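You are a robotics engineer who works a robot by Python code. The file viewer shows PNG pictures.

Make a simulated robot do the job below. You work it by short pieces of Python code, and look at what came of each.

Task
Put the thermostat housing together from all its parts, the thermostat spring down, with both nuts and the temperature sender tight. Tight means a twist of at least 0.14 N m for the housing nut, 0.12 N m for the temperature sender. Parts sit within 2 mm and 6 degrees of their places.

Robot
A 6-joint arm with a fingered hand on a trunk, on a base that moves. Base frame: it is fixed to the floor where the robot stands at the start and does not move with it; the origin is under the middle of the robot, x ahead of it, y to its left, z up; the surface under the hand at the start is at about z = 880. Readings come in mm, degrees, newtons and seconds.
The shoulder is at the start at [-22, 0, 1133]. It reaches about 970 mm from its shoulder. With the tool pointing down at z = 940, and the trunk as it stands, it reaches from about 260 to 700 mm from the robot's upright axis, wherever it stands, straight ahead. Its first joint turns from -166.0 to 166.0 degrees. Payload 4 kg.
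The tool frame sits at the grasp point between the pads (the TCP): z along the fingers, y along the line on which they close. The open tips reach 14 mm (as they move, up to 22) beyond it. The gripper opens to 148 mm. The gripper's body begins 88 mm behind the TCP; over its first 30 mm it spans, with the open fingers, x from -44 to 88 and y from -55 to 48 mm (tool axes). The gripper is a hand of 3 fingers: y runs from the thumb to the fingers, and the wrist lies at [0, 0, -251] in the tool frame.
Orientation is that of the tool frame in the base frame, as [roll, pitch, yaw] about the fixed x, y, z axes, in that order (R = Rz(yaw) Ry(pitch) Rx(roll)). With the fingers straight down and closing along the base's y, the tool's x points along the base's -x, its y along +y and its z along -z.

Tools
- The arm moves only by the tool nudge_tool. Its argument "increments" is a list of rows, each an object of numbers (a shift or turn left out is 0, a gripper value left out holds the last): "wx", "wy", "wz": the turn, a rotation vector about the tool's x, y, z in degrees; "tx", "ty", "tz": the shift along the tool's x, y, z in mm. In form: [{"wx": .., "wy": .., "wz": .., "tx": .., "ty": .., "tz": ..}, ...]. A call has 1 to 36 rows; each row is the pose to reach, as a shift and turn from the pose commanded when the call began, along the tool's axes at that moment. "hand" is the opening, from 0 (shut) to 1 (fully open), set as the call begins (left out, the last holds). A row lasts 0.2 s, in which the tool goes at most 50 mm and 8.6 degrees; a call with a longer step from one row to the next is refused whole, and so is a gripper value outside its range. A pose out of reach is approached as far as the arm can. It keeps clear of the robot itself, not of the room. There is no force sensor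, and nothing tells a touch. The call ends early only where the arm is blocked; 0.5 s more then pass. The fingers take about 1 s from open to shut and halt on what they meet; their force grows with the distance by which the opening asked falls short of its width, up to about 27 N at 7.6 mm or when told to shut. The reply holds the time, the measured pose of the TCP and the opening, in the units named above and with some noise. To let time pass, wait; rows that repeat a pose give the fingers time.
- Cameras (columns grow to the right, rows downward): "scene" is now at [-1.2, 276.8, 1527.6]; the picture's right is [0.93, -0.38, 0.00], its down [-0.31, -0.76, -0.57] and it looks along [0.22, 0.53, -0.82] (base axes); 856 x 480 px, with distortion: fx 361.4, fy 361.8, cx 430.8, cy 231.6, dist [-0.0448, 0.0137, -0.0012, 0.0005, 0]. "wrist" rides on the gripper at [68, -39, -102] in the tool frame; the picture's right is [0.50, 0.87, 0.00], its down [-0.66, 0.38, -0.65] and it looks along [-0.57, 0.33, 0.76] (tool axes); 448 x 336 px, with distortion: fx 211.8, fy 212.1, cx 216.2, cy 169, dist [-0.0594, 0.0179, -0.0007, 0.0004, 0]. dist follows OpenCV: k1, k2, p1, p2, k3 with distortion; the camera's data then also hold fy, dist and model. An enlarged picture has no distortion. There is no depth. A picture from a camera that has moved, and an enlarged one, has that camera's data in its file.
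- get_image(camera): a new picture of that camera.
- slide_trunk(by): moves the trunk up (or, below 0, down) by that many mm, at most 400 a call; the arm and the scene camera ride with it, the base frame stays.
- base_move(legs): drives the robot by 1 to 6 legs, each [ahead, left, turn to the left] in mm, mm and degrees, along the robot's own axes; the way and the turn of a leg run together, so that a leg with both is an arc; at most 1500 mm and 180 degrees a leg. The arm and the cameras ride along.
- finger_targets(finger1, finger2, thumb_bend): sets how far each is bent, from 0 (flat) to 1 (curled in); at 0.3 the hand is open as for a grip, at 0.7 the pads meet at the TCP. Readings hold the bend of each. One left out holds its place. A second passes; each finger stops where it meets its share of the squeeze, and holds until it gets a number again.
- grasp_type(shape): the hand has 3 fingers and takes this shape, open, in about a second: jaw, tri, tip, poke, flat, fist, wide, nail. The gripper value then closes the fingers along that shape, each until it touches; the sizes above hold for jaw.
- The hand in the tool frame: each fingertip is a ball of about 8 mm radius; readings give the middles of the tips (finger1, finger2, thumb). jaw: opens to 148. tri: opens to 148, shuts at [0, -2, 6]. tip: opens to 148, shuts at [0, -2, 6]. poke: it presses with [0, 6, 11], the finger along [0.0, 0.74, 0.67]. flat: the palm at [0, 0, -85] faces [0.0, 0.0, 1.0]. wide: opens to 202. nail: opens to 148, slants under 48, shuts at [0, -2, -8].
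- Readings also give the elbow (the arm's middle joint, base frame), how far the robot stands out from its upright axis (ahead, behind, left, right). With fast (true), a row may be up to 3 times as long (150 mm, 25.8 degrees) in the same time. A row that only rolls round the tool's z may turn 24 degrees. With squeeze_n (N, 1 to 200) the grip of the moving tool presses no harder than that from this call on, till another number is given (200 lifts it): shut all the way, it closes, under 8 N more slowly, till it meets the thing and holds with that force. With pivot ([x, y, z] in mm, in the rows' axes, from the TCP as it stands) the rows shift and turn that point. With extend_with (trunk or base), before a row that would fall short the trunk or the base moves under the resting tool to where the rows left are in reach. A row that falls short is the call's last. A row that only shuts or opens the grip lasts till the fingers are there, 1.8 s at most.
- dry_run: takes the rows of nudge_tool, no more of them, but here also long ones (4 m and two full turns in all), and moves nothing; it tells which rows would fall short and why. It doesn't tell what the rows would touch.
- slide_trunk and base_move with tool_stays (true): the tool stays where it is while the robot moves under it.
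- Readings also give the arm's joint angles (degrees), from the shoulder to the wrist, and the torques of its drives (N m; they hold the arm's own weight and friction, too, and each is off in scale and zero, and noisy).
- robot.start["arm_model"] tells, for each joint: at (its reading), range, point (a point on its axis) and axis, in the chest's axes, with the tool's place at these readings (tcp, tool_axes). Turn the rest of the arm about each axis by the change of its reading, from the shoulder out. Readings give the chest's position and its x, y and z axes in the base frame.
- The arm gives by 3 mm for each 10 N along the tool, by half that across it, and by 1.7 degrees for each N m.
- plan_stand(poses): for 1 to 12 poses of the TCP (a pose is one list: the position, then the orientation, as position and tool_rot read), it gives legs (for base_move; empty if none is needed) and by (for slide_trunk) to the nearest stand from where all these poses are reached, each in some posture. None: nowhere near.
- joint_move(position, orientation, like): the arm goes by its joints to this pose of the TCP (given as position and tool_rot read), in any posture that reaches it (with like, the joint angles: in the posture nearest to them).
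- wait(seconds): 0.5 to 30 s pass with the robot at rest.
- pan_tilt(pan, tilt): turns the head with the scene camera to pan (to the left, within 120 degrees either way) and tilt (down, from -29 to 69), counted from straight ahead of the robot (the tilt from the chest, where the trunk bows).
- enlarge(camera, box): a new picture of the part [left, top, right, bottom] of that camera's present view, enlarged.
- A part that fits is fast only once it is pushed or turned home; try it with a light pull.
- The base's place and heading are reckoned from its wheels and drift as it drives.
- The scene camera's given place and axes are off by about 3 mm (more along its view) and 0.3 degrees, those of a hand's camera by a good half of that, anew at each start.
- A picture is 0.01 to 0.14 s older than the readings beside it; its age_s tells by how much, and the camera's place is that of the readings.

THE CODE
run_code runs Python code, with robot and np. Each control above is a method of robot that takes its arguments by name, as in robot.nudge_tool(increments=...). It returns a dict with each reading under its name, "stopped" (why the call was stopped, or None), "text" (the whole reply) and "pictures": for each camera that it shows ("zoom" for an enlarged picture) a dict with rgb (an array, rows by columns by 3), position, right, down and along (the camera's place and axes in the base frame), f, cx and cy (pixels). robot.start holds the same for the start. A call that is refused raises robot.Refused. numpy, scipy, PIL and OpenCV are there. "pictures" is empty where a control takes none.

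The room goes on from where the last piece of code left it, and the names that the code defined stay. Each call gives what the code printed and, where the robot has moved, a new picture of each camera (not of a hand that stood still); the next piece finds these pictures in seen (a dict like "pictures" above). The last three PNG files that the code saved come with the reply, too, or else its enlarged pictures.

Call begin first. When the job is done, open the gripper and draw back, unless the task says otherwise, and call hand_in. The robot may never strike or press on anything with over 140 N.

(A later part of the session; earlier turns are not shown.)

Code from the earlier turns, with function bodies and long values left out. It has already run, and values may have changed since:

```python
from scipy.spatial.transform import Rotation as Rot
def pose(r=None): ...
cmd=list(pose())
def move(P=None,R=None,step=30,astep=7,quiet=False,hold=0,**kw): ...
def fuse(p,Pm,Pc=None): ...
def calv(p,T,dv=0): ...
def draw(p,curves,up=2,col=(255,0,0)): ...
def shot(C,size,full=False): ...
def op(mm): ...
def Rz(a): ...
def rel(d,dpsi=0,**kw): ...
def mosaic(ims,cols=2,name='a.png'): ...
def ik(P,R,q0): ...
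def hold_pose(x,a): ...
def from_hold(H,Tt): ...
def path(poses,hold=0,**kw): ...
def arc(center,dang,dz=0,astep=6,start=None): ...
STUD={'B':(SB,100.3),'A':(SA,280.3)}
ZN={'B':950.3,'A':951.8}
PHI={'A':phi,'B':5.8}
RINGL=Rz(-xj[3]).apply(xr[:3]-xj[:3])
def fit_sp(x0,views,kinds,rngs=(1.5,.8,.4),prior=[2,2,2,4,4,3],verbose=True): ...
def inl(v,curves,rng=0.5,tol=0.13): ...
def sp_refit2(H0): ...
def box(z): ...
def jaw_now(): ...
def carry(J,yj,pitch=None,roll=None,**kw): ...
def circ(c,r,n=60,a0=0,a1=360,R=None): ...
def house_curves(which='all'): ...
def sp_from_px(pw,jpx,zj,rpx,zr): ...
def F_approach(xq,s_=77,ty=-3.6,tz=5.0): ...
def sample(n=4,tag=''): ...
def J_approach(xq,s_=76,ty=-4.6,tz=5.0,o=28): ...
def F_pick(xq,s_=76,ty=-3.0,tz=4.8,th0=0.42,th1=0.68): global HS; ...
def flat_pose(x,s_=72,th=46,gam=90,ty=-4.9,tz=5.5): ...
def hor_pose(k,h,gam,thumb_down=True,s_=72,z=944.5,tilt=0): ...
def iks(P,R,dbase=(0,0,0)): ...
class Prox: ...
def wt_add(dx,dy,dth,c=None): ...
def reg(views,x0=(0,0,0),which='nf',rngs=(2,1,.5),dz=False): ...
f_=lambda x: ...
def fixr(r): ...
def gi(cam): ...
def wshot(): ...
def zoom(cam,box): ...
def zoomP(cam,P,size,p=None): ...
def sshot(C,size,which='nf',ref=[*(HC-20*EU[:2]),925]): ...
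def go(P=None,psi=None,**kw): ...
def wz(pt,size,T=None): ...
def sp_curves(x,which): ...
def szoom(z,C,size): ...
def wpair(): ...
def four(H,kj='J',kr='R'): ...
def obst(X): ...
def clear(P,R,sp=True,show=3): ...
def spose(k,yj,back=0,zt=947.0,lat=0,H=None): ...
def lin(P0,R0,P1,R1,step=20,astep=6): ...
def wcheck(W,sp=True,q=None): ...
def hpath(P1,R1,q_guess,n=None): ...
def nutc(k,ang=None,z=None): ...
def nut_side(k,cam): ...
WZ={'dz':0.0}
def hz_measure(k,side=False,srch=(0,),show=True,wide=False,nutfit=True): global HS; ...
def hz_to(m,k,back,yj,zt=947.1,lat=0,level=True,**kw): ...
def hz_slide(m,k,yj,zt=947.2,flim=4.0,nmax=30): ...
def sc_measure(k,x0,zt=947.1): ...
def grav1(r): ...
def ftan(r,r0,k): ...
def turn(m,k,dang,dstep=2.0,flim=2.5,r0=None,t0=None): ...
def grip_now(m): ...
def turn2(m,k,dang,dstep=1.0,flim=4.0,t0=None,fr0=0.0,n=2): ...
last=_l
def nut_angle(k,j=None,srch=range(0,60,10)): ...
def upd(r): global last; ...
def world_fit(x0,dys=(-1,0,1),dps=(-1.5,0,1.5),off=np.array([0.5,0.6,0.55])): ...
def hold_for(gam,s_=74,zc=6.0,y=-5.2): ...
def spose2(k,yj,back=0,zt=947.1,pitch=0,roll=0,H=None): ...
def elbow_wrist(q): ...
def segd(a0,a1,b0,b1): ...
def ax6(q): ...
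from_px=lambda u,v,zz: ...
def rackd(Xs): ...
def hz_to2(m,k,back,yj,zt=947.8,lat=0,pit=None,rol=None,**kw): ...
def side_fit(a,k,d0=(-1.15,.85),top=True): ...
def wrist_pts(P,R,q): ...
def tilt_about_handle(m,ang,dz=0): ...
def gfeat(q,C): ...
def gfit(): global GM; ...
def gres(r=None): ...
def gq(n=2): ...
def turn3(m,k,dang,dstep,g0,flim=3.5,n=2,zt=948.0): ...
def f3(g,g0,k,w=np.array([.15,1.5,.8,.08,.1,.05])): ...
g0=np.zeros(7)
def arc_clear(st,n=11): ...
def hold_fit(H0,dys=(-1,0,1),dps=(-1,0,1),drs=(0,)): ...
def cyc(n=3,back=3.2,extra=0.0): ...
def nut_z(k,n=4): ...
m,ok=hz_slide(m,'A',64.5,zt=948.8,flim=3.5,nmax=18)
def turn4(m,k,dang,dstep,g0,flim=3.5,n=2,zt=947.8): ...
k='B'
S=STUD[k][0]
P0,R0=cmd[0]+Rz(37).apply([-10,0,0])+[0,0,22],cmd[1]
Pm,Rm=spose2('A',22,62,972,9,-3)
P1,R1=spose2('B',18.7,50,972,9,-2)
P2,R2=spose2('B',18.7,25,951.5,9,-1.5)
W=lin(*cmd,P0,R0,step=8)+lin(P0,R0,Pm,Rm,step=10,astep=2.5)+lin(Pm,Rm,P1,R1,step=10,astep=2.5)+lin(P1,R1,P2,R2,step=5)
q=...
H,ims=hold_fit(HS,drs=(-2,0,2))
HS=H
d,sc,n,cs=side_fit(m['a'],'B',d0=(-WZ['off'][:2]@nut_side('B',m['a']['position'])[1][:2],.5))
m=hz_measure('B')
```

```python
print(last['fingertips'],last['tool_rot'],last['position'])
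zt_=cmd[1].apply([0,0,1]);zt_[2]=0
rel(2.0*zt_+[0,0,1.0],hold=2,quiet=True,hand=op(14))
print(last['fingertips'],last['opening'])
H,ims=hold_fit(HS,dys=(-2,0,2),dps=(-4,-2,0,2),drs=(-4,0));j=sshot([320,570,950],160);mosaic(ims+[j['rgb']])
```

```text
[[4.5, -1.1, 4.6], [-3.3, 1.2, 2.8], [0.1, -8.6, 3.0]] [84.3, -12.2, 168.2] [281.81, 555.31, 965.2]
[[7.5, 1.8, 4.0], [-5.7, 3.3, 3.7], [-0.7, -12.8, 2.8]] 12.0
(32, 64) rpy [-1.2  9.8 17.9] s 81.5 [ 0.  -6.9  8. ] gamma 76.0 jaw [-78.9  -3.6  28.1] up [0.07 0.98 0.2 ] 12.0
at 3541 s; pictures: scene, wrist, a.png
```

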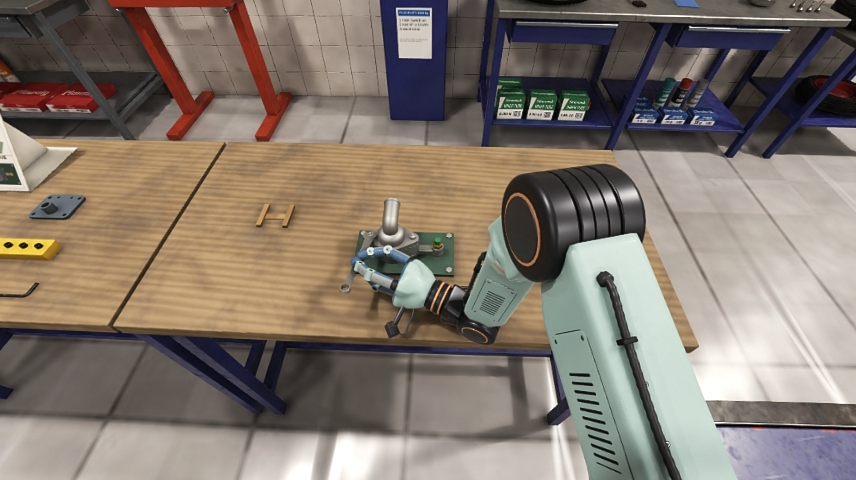

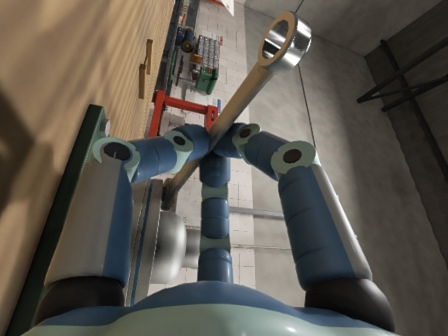

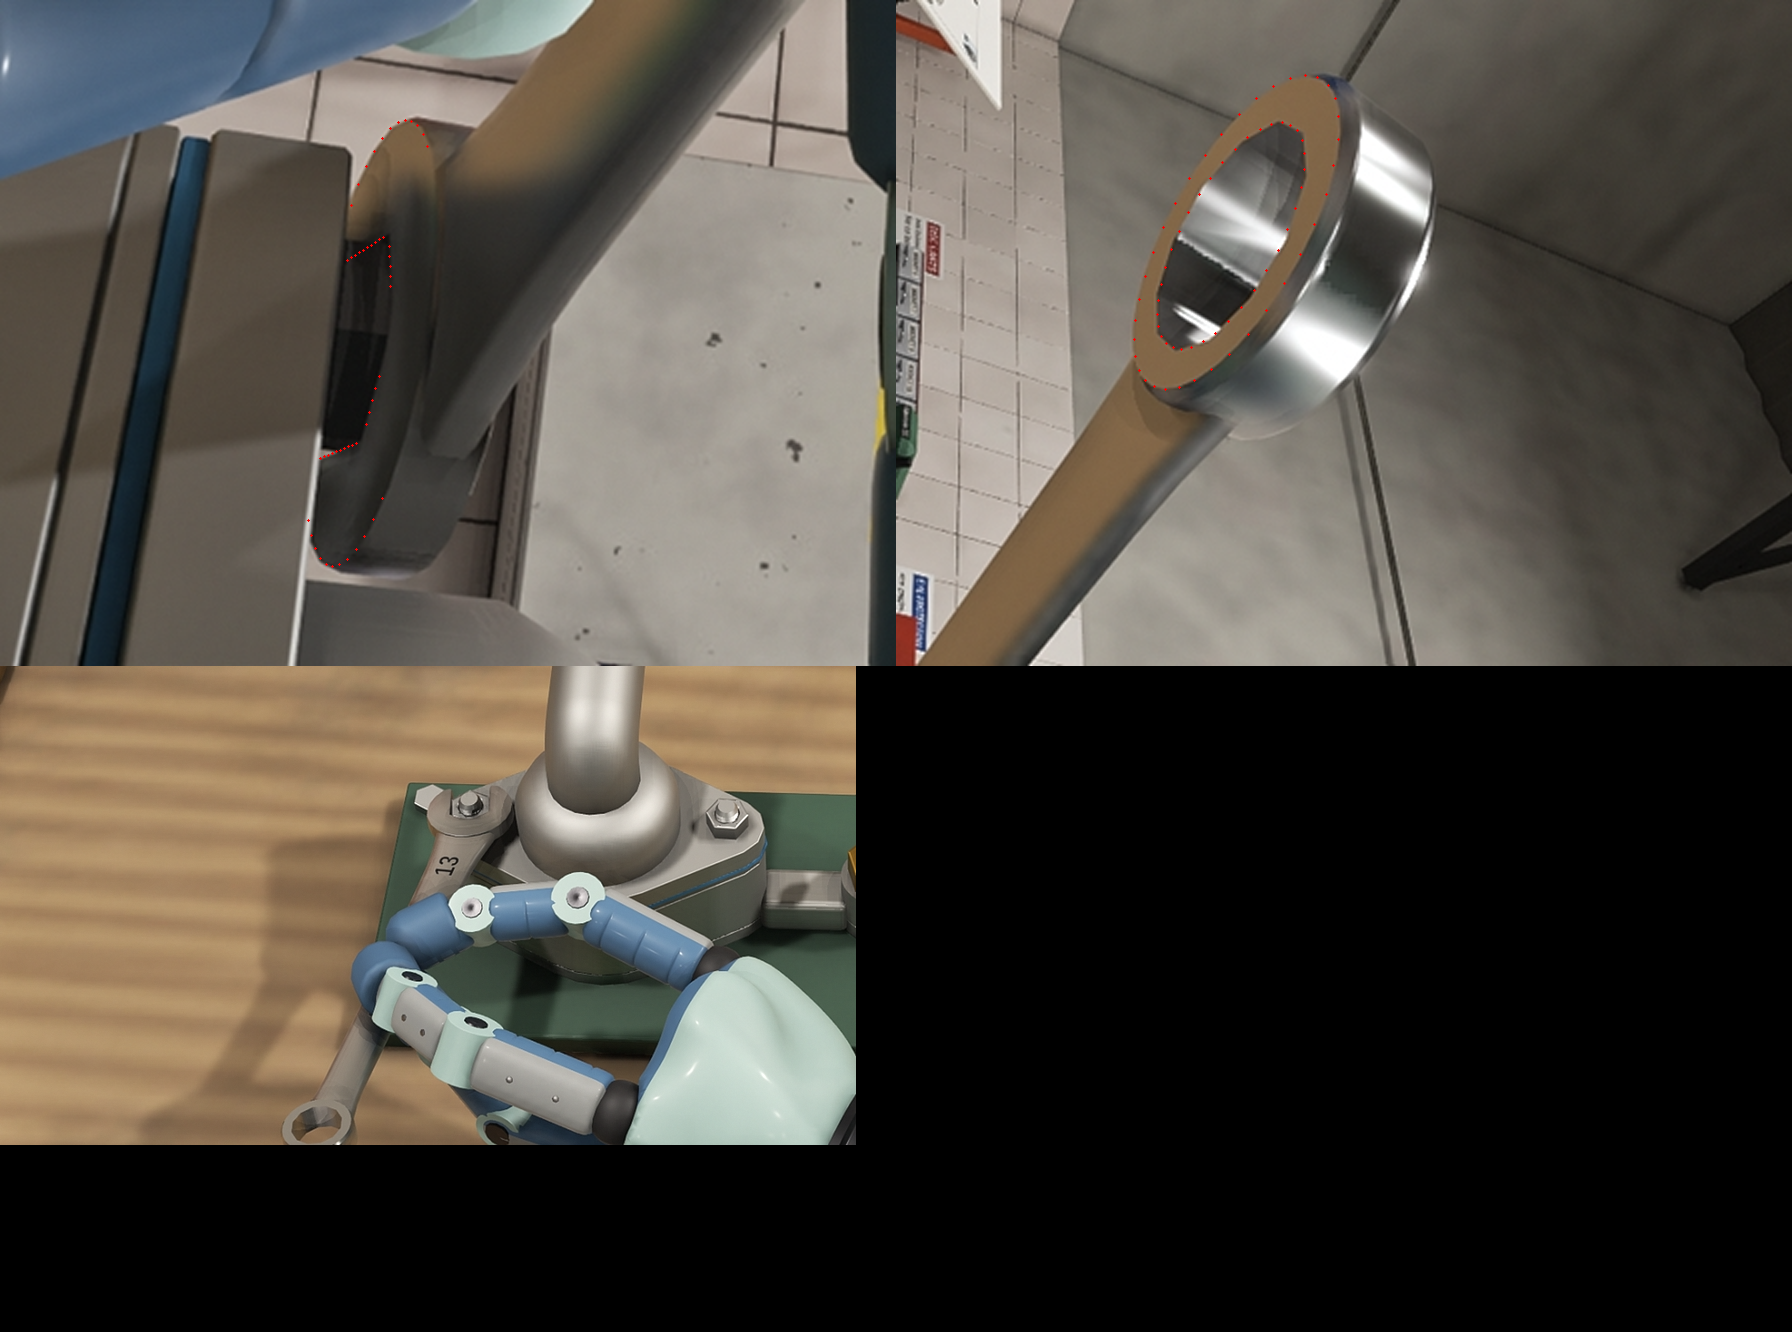

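```python
HS=H
path(arc(S,-3.3,astep=1.1),hold=3);print(last['fingertips'],last['opening'])
H,ims=hold_fit(HS,dys=(-3,-1.5,0,1.5),dps=(-1,1),drs=(-2,1));HS=H
m=hz_measure('B',nutfit=False)
def turn_about_thumb(H,ang,dz=0):
    e=cmd[1].apply(H[1].apply(Rz(-15.4).apply([1,0,0])));C=cmd[0]+cmd[1].apply([0,-14.0,5.0]);D=Rot.from_rotvec(e*ang,degrees=True)
    return C+D.apply(cmd[0]-C)+[0,0,dz],D*cmd[1]
st=turn_about_thumb(H,-9);print(clear(*st,2));move(*st,astep=1.5,step=2,hold=3,quiet=True)
H0=hold_pose(np.r_[m['x'][:3]-np.r_[WZ['off'][:2],-WZ['dz']],m['x'][3:]],{'T':pose()})
H,ims=hold_fit(H0,dys=(-1.5,0,1.5),dps=(-1.5,0,1.5),drs=(-2,1));HS=H;m=hz_measure('B',nutfit=False);print(last['fingertips'],last['opening']);mosaic(m['ims'])
```

```text
[[8.1, 1.1, 4.1], [-5.7, 3.3, 3.7], [0.2, -13.8, 3.6]] 12.7
(24, 21) rpy [-2.5 10.2 15.5] s 81.6 [ 0.  -6.5  7.7] gamma 75.2 jaw [-78.7  -3.3  28.8] up [0.08 0.97 0.23] 12.7
jaw [ -0.79   0.06 947.65] rpy [-2.4 10.1 17.9] | nut 48.6 | sc 14 29 63 (24, 22) off [-1.5 -1.3  2.2] | tool jaw [-78.5  -3.3  28.6] grip [-9.1 -6.4  9.6] 12.7
[(15.3, 'sp35', 'house'), (24.7, 'f2k', 'dome'), (27.5, 'sp35', 'dome')]
(31, 64) rpy [-0.2  9.4 17.6] s 82.8 [ 0.  -6.6  2.5] gamma 73.0 jaw [-79.1  -3.2  26.8] up [0.04 1.   0.04] 12.7
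jaw [ -0.92   0.01 947.77] rpy [-0.2  9.4 17.8] | nut 48.6 | sc 14 40 67 (29, 65) off [-1.8 -0.4  0.2] | tool jaw [-79.2  -3.1  26.8] grip [-10.4  -6.3   5.7] 12.7
[[7.5, 2.2, 3.4], [-5.7, 3.3, 3.7], [0.0, -13.1, 3.5]] 12.7
at 3545 s; pictures: scene, wrist, a.png
```

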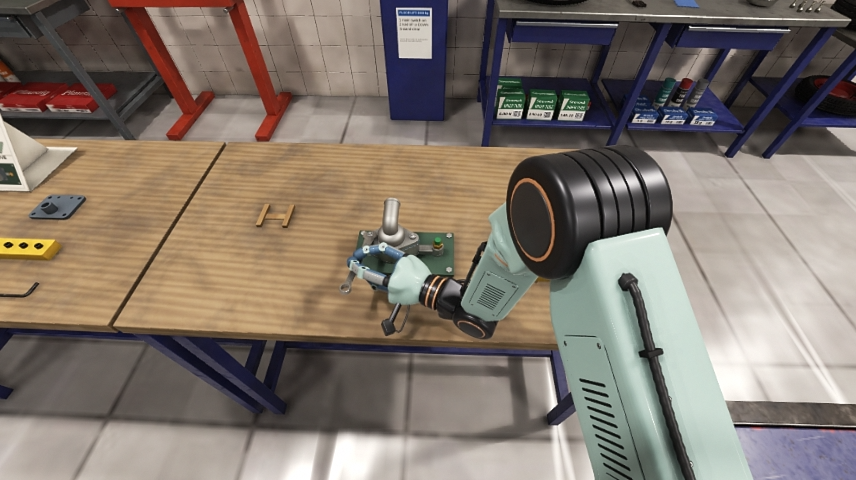

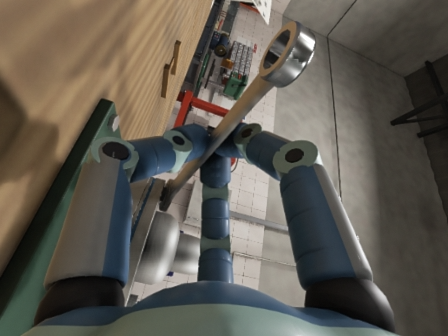

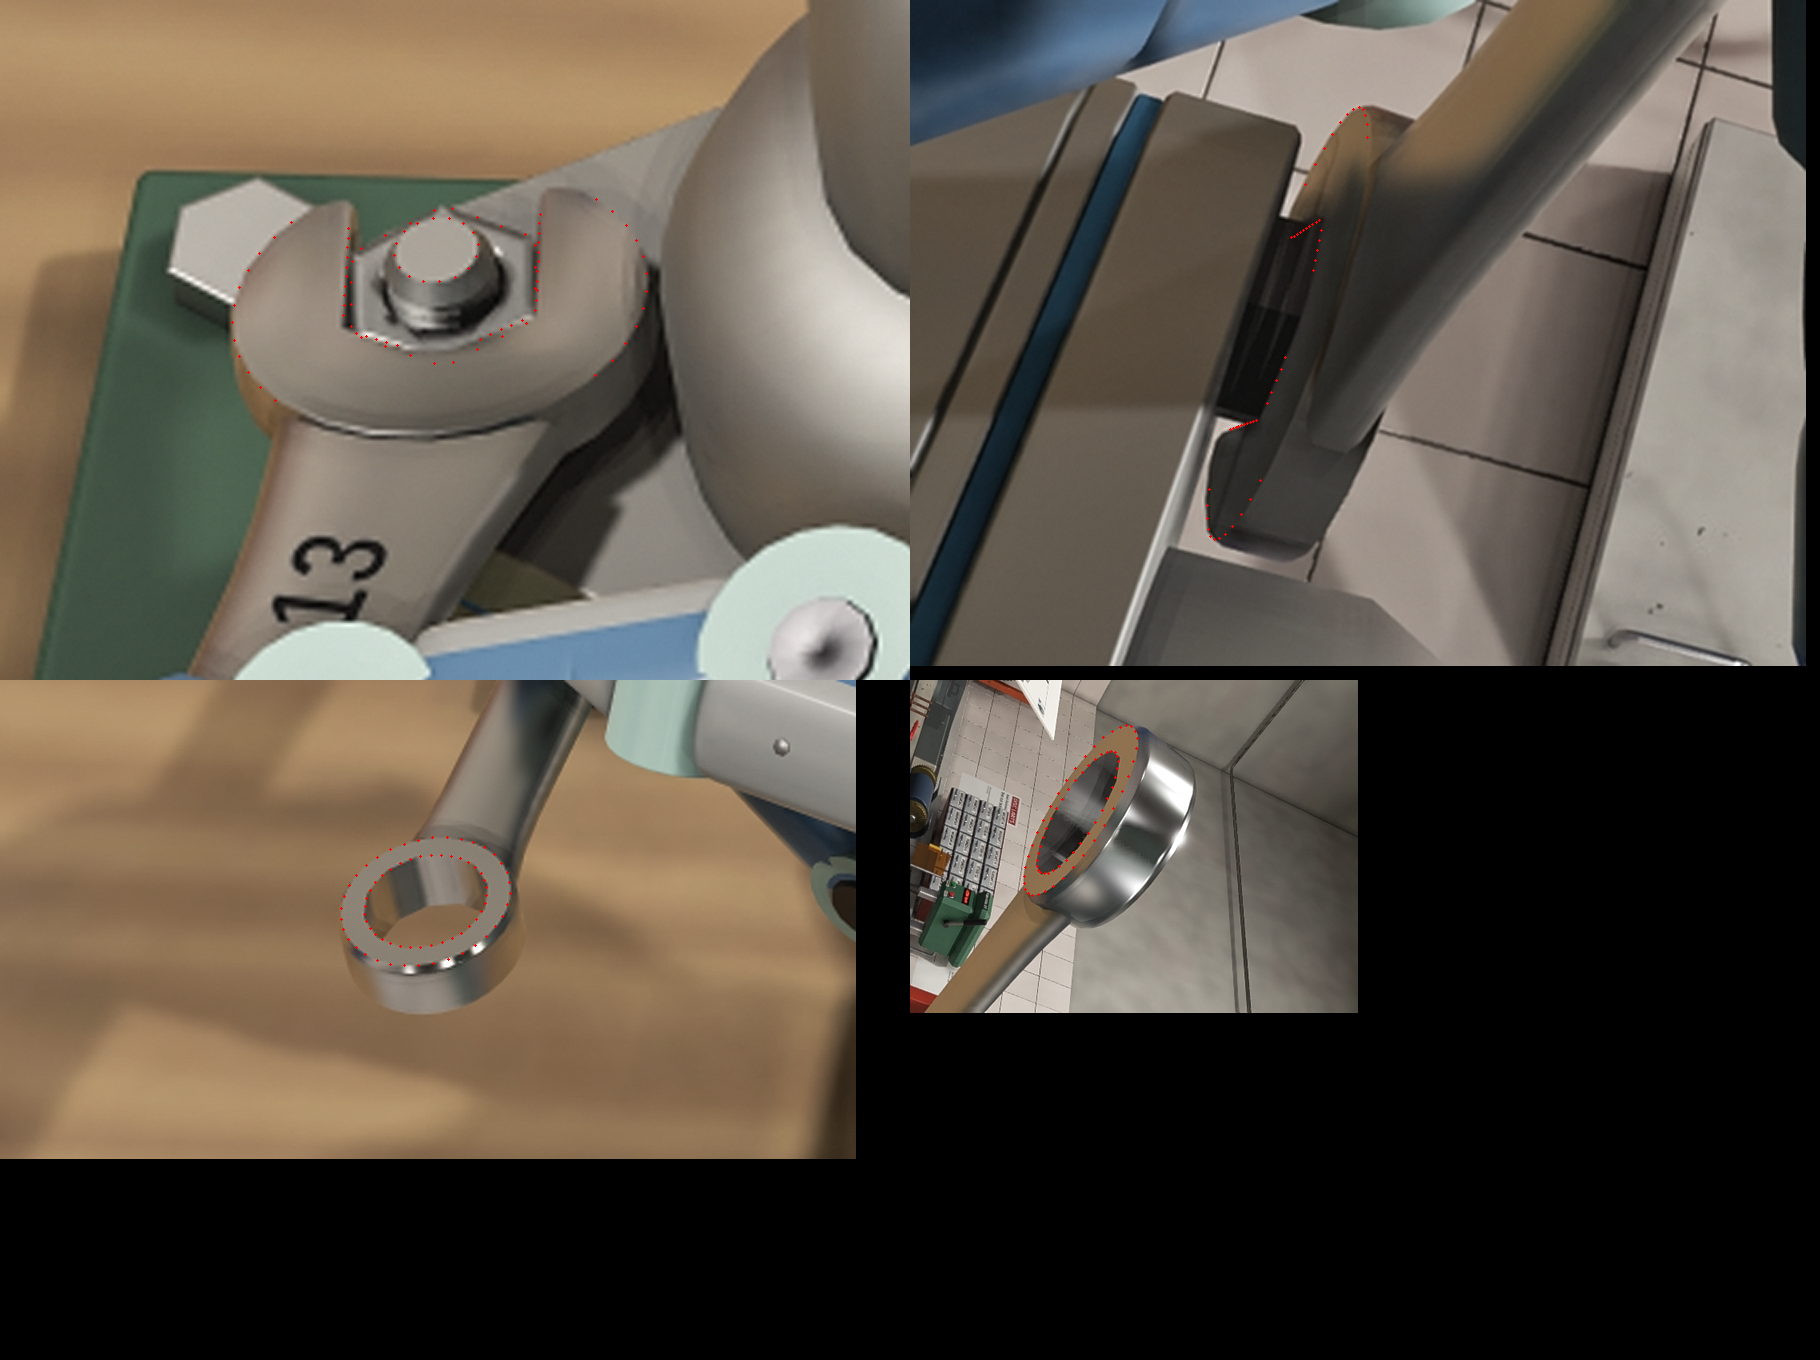

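```python
def reseat(dang):
    global HS,m
    xw=from_hold(HS,fuse(wshot(),pose()[0],cmd[0]));path(arc(S,dang,astep=1.1),hold=3)
    H0=hold_pose(xw,{'T':fuse(wshot(),pose()[0],cmd[0])});H,ims=hold_fit(H0,dys=(-1,0,1),dps=(-1,0,1));HS=H
    m=hz_measure('B',nutfit=False)
    if m['nw'][1]<45:
        HS=hold_fit(HS,dys=(-1,0,1),dps=(-1,0,1),drs=(-3,0,3))[0];m=hz_measure('B',nutfit=False)
reseat(2.0);mosaic(m['ims'])
```

```text
(28, 64) rpy [ 3.5  8.6 20. ] s 82.8 [ 0.  -6.2  1.5] gamma 72.3 jaw [-78.8  -3.   26.6] up [ 0.01  1.   -0.02] 14.8
jaw [ -0.68  -0.16 947.32] rpy [ 3.6  8.5 20.2] | nut 48.6 | sc 13 40 54 (27, 65) off [-1.3 -0.4  0.2] | tool jaw [-78.8  -3.   26.5] grip [-10.2  -6.    4.7] 14.8
at 3546 s; pictures: scene, wrist, a.png
```

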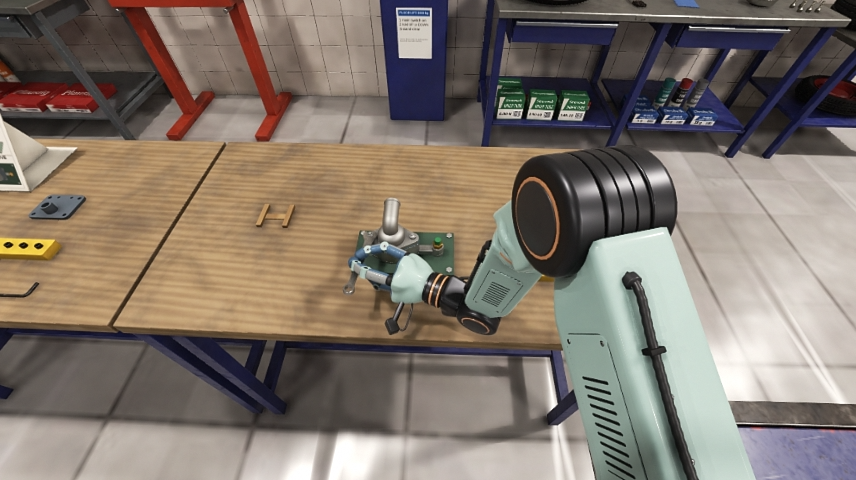

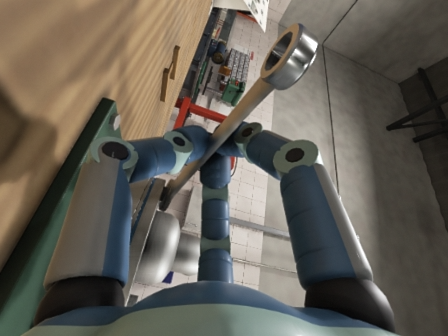

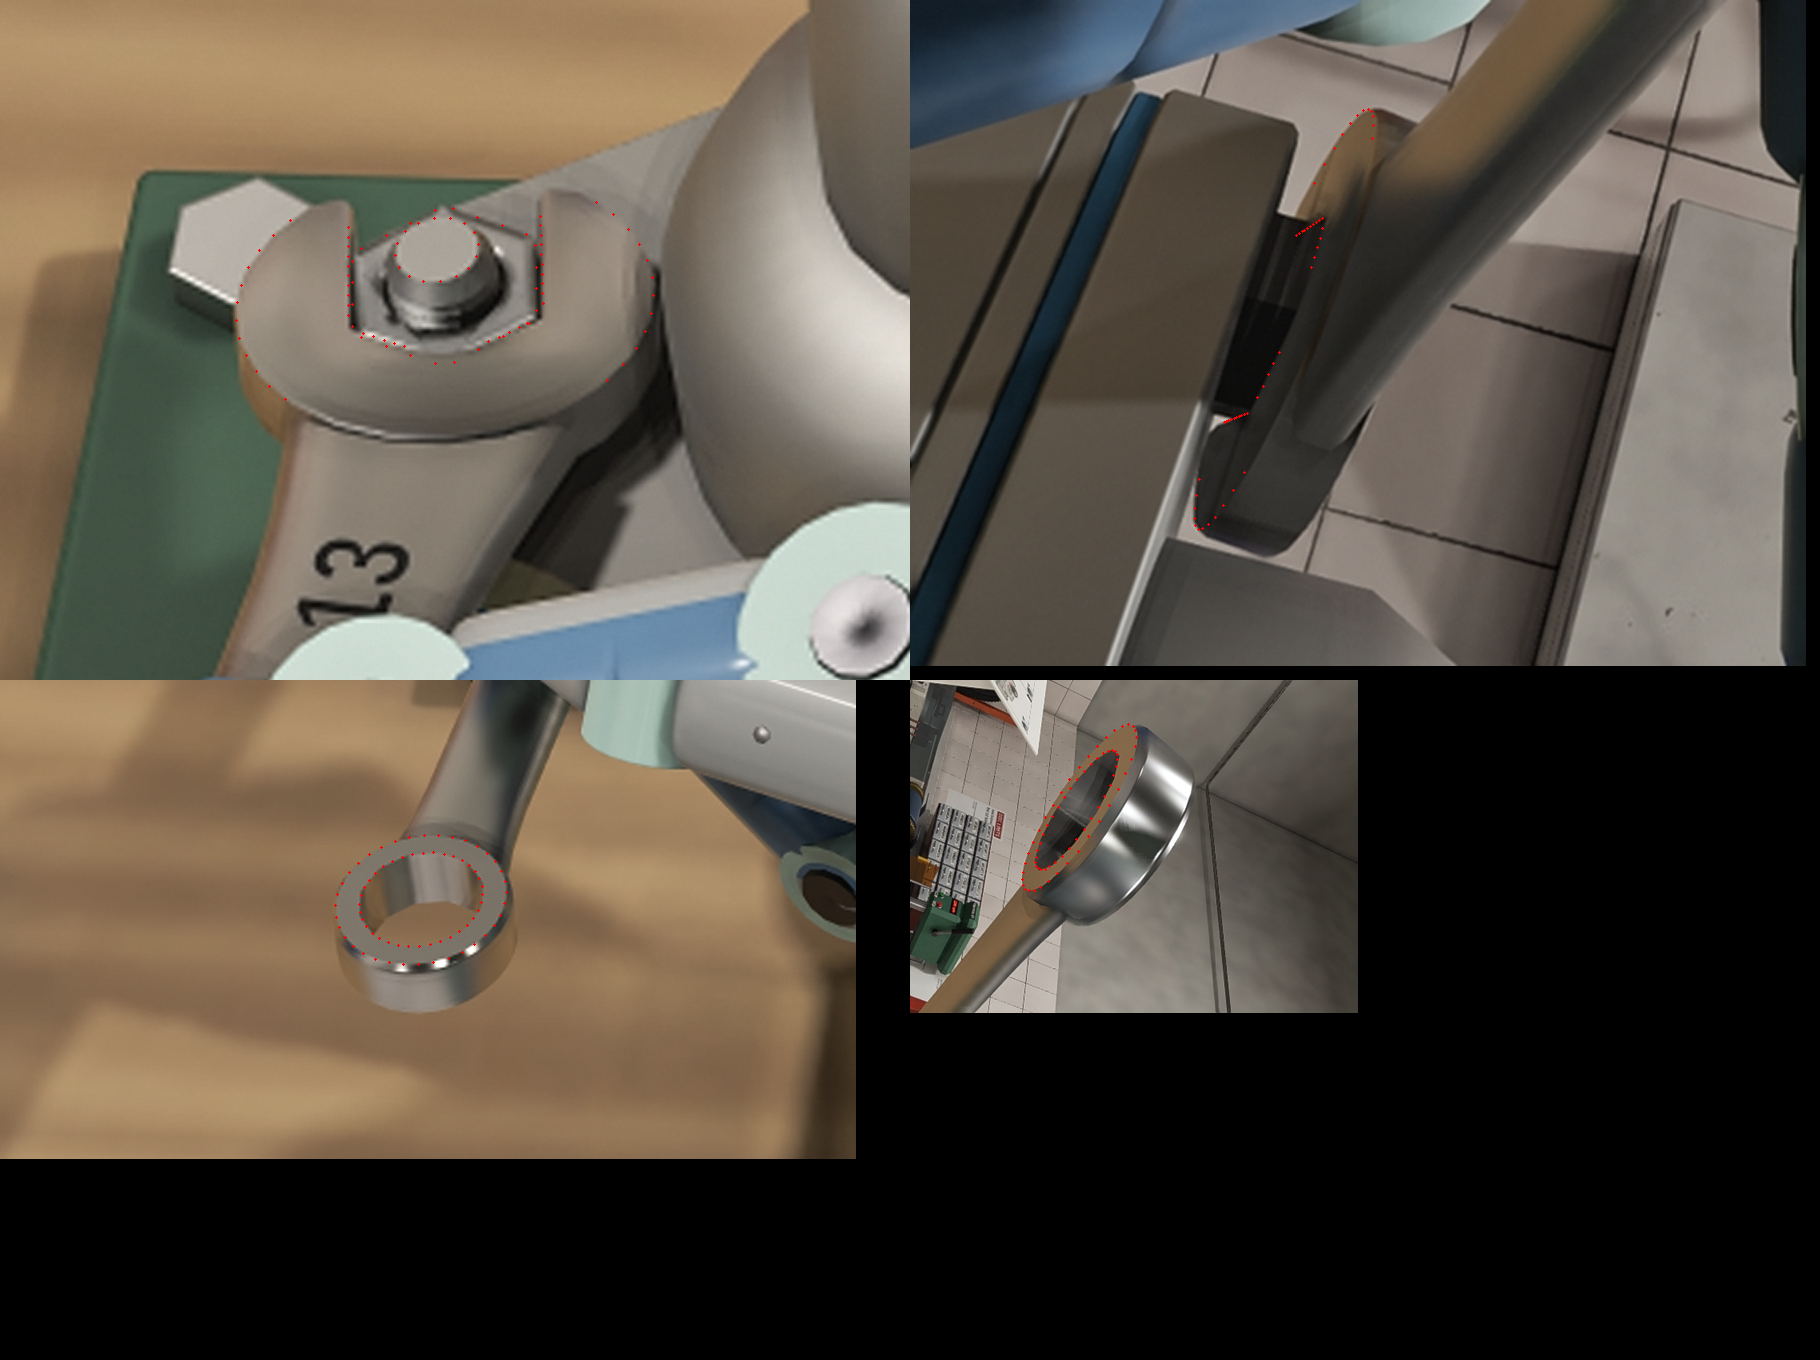

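```python
reseat(3.0);print(last['fingertips']);mosaic(m['ims'])
```

```text
(12, 65) rpy [ 1.7  9.2 22.6] s 82.4 [ 0.  -7.8  3.2] gamma 72.6 jaw [-78.6  -4.9  27.8] up [0.02 1.   0.01] 12.9
jaw [  0.34   0.09 945.79] rpy [ 1.6  9.3 22.1] | nut 48.6 | sc 12 42 58 (10, 63) off [-0.  -1.1 -0.5] | tool jaw [-78.6  -4.9  27.8] grip [-9.9 -7.6  6.3] 12.9
[[7.9, 0.6, 4.1], [-6.0, 2.8, 3.8], [-0.8, -12.7, 3.0]]
at 3548 s; pictures: scene, wrist, a.png
```

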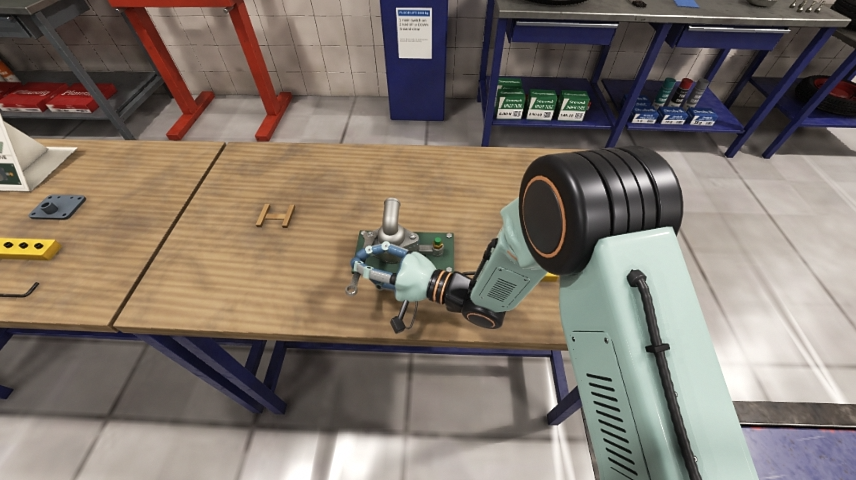

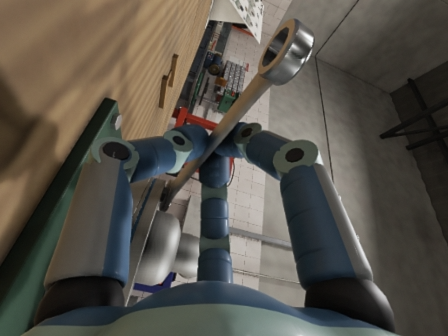

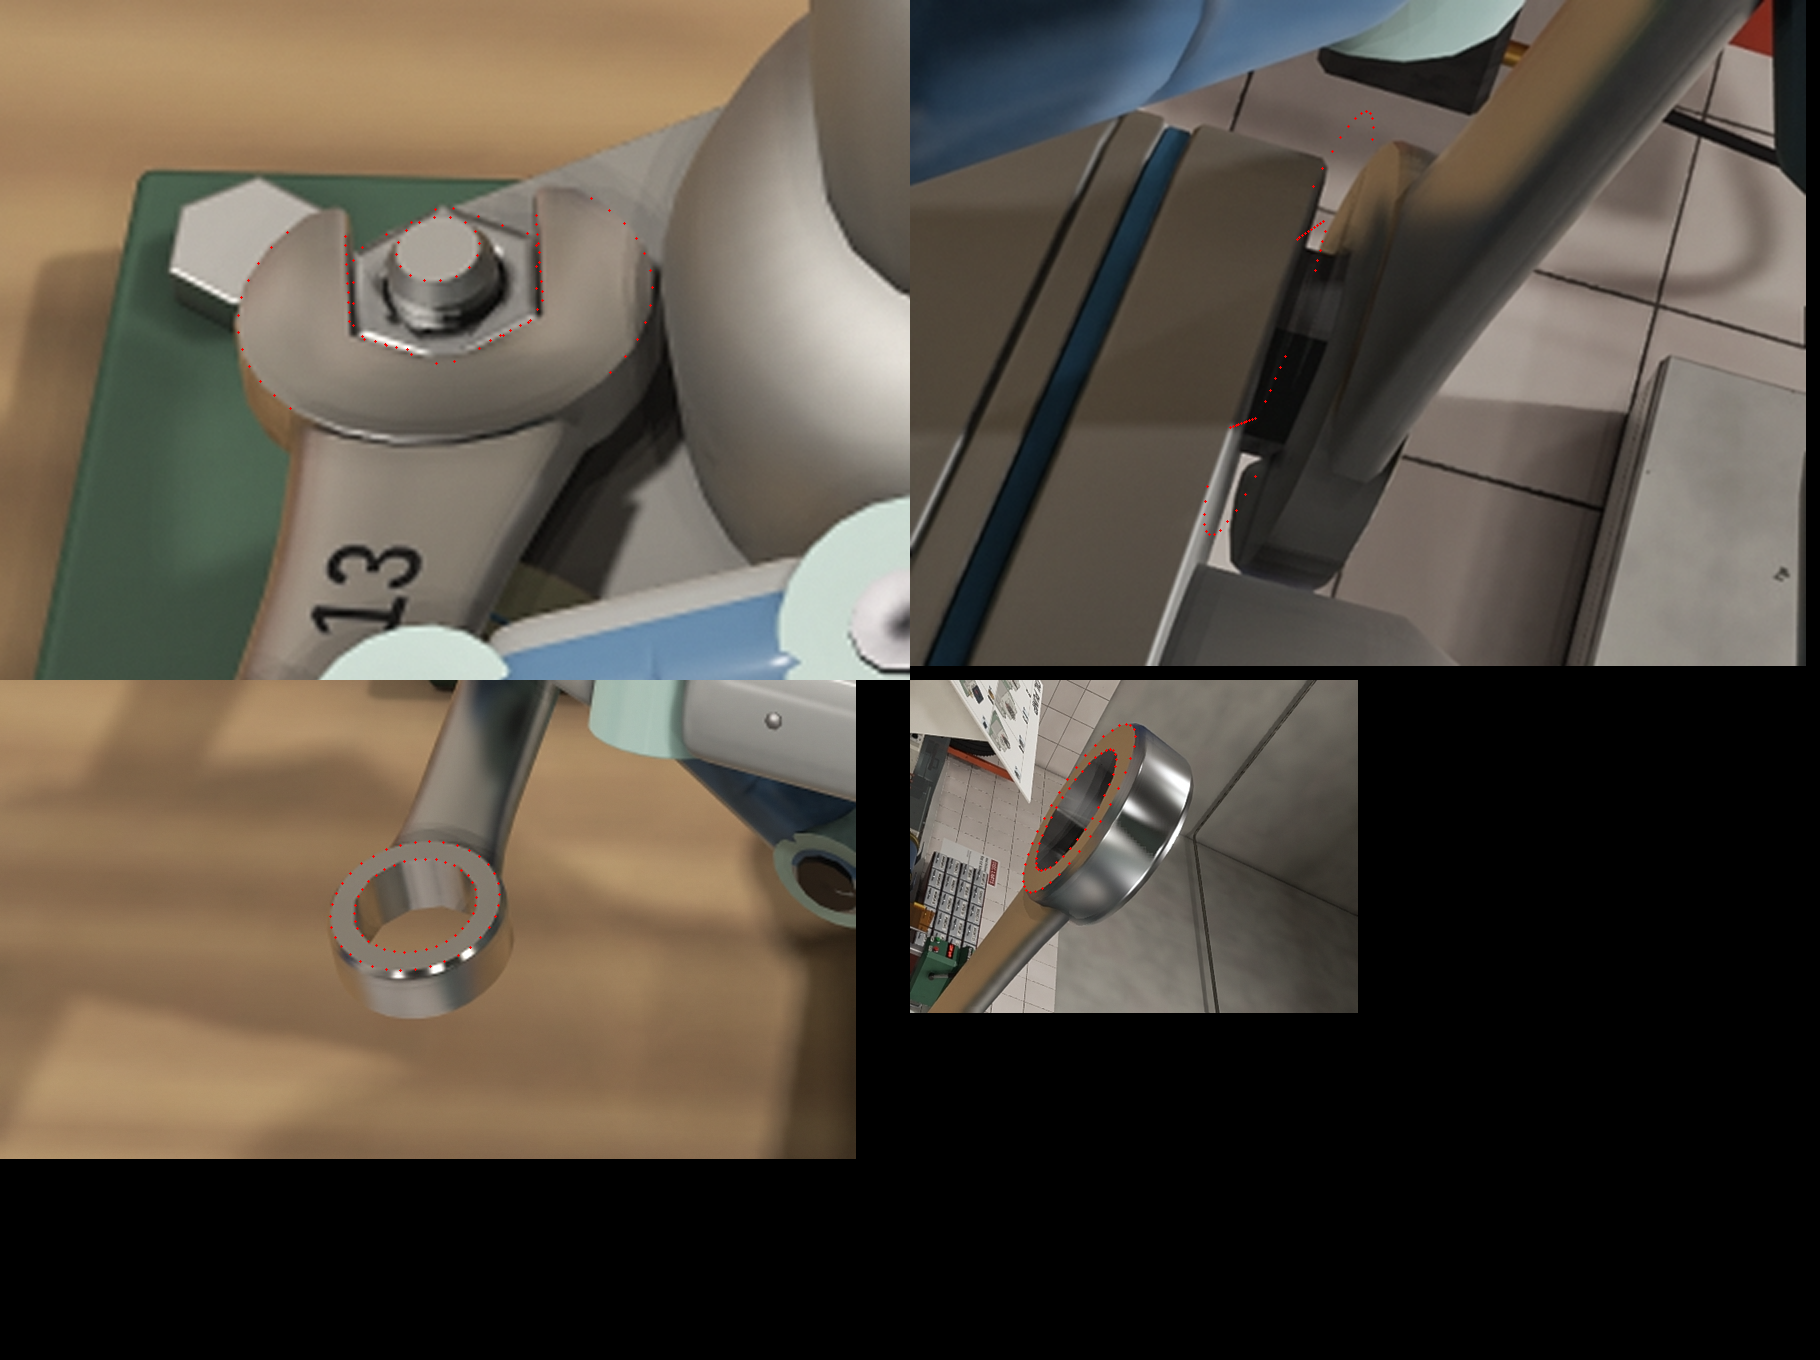

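```python
def hold_search(H0,jo=(-2,0,2),drs=(0,),ro=(0,)):
    a=shot(from_hold(H0,cmd)[:3],48);x0=from_hold(H0,a['T']);R0_=Rot.from_rotvec(x0[3:],degrees=True);Rg=x0[:3]+R0_.apply(RINGL);b=calv(zoomP('wrist',Rg,48,a['full']),a['T']);best=None;Rh=R0_*Rz(-15.4)
    for jy in jo:
      for jz in jo:
        for dr in drs:
          for ry in ro:
            D=Rh*Rot.from_euler('xyz',[dr,-np.degrees(jz/150),np.degrees((jy-ry)/150)],degrees=True)*Rh.inv();x1=np.r_[Rg+Rh.apply([0,ry,0])+D.apply(x0[:3]-Rg),(D*R0_).as_rotvec(degrees=True)]
            xw=fit_sp(x1,[a,b],'JR',rngs=(1.4,.7,.4),prior=[1,1,1,3,3,3],verbose=False);nw=(inl(a,sp_curves(xw,'J')),inl(b,sp_curves(xw,'R'),.6,.2))
            if best is None or sum(nw)>sum(best[0]): best=(nw,xw)
    xw=best[1];H=hold_pose(xw,a);e=H[1].apply(Rz(-15.4).apply([-1,0,0]));C0=H[0]+H[1].apply([0,0,-1.5]);s_=-C0[0]/e[0]
    print(best[0],'rpy',Rot.from_rotvec(xw[3:],degrees=True).as_euler('xyz',degrees=True).round(1),'s',round(s_,1),(C0+e*s_).round(1),'gamma',round(np.degrees(np.arctan2(e[0],-e[2])),1),'jaw',H[0].round(1),'up',H[1].apply([0,0,1]).round(3),last['opening'])
    return H,[draw(a,sp_curves(xw,'J')),draw(b,sp_curves(xw,'R'))]
HS,ims=hold_search(HS,jo=(-3,-1.5,0,1.5,3));WZ['off']=np.array([-1.5,-.4,.2]);m=hz_measure('B',nutfit=False);mosaic(m['ims'])
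```

```text
(26, 65) rpy [ 1.1  8.6 21.9] s 82.6 [ 0.  -6.8  2.6] gamma 73.3 jaw [-79.   -2.8  26.3] up [0.04 1.   0.01] 12.9
jaw [ -1.36  -0.09 947.92] rpy [ 1.1  8.6 22.1] | nut 48.6 | sc 12 43 57 (27, 65) off [-2.  -0.4  0.2] | tool jaw [-79.   -2.8  26.3] grip [-10.1  -6.5   5.7] 12.9
at 3548 s; pictures: a.png
```

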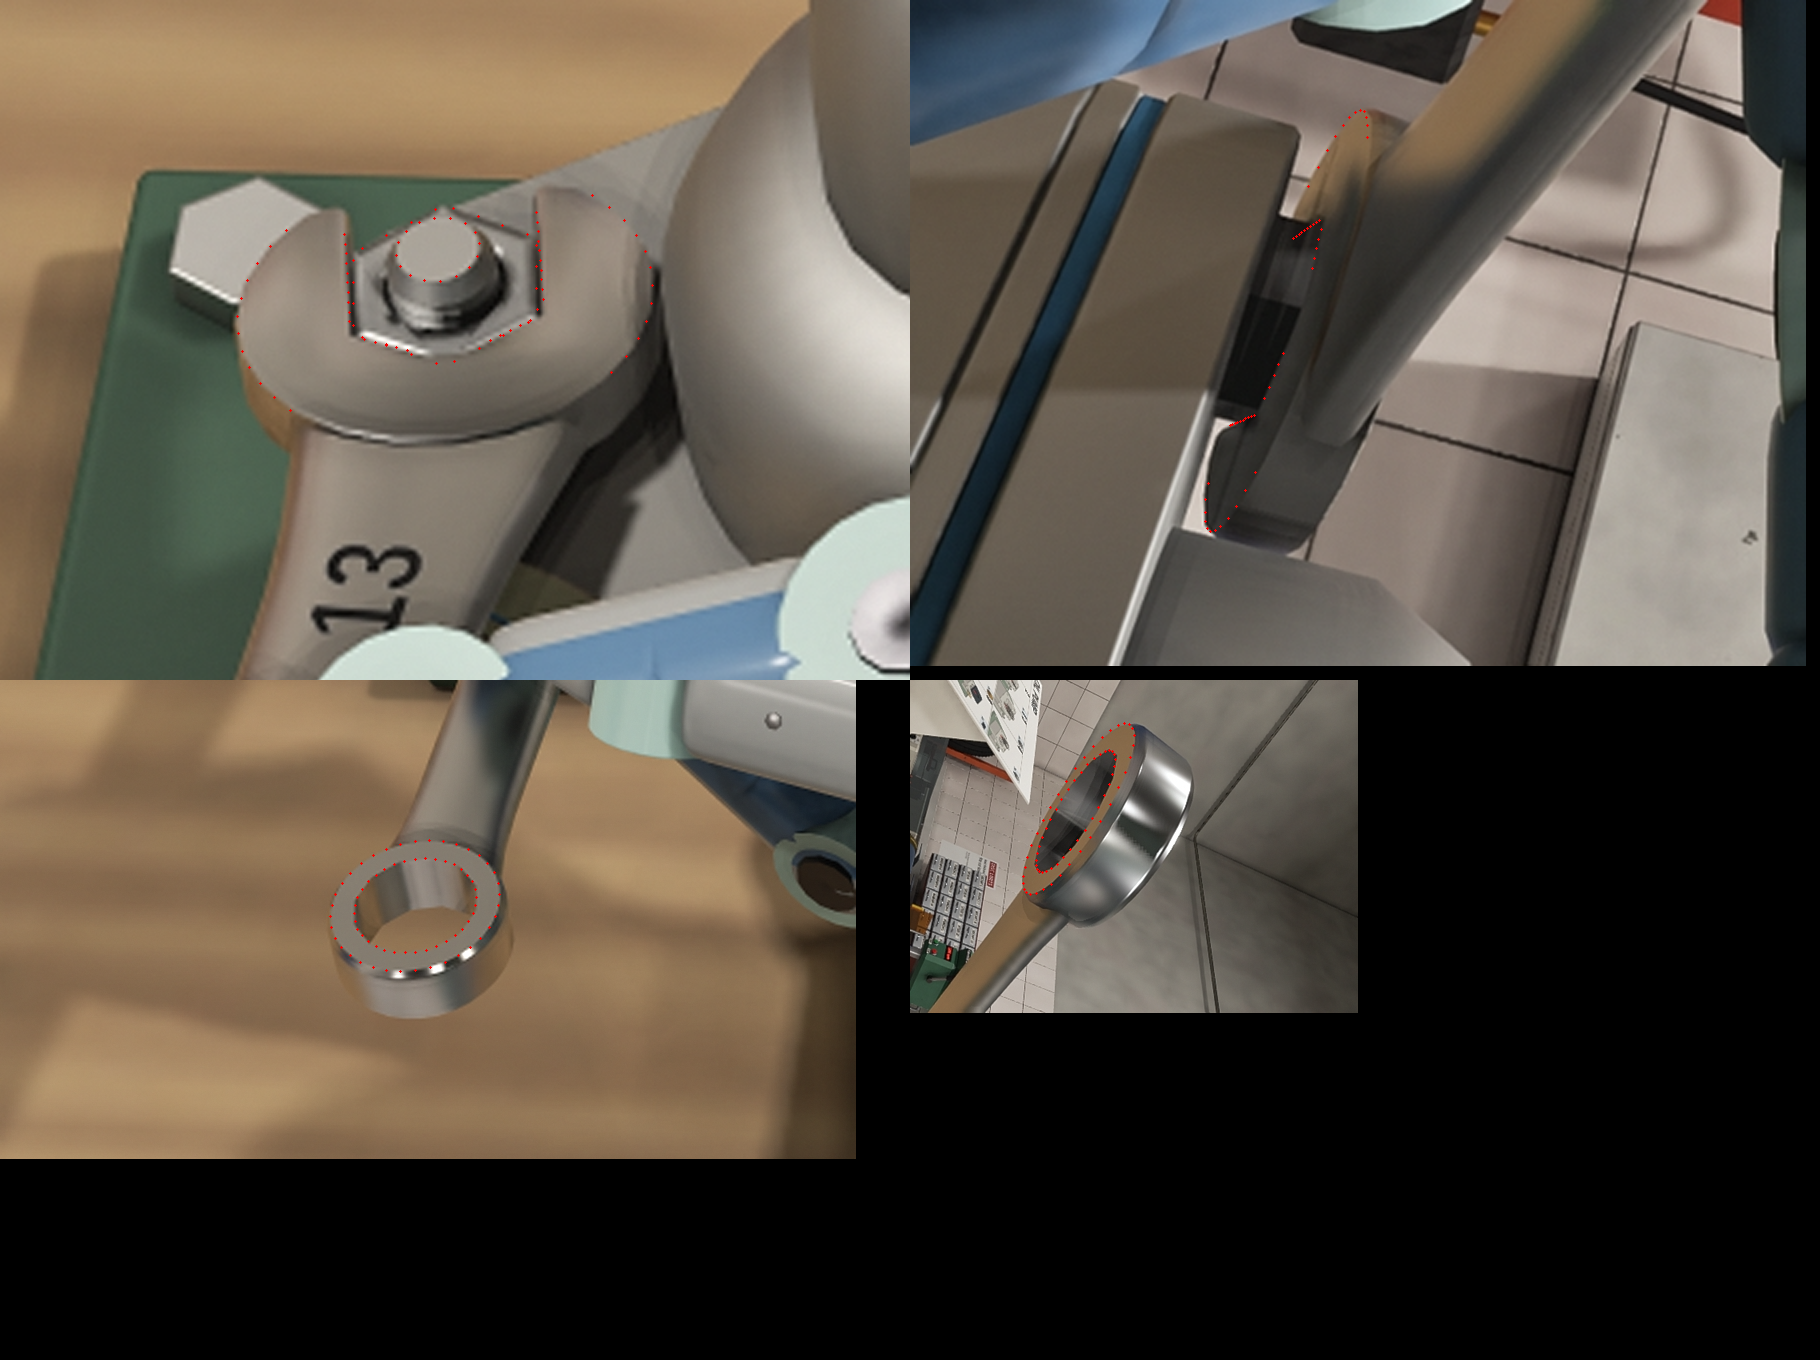

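```python
path(arc(S,1.8,astep=1.0),hold=3);print(f3(gq(2),g0,k).round(1),last['fingertips'])
HS,ims=hold_search(HS,jo=(-1,0,1),ro=(0,2.5,5),drs=(-2,1));m=hz_measure('B',nutfit=False);mosaic(m['ims'])
```

```text
[-2.5  0.7  0.1] [[8.4, 0.6, 4.7], [-6.0, 2.8, 3.8], [-0.5, -11.7, 2.3]]
(31, 64) rpy [ 0.2  9.2 22.9] s 81.9 [ 0.  -6.5  3.7] gamma 74.1 jaw [-78.7  -3.   26.2] up [0.03 1.   0.03] 13.2
jaw [ -1.62  -0.06 948.3 ] rpy [ 0.2  9.2 23. ] | nut 48.6 | sc 13 41 64 (27, 64) off [-2.2 -0.   0.1] | tool jaw [-78.7  -2.9  26.1] grip [-9.5 -6.3  6.3] 13.2
at 3550 s; pictures: scene, wrist, a.png
```

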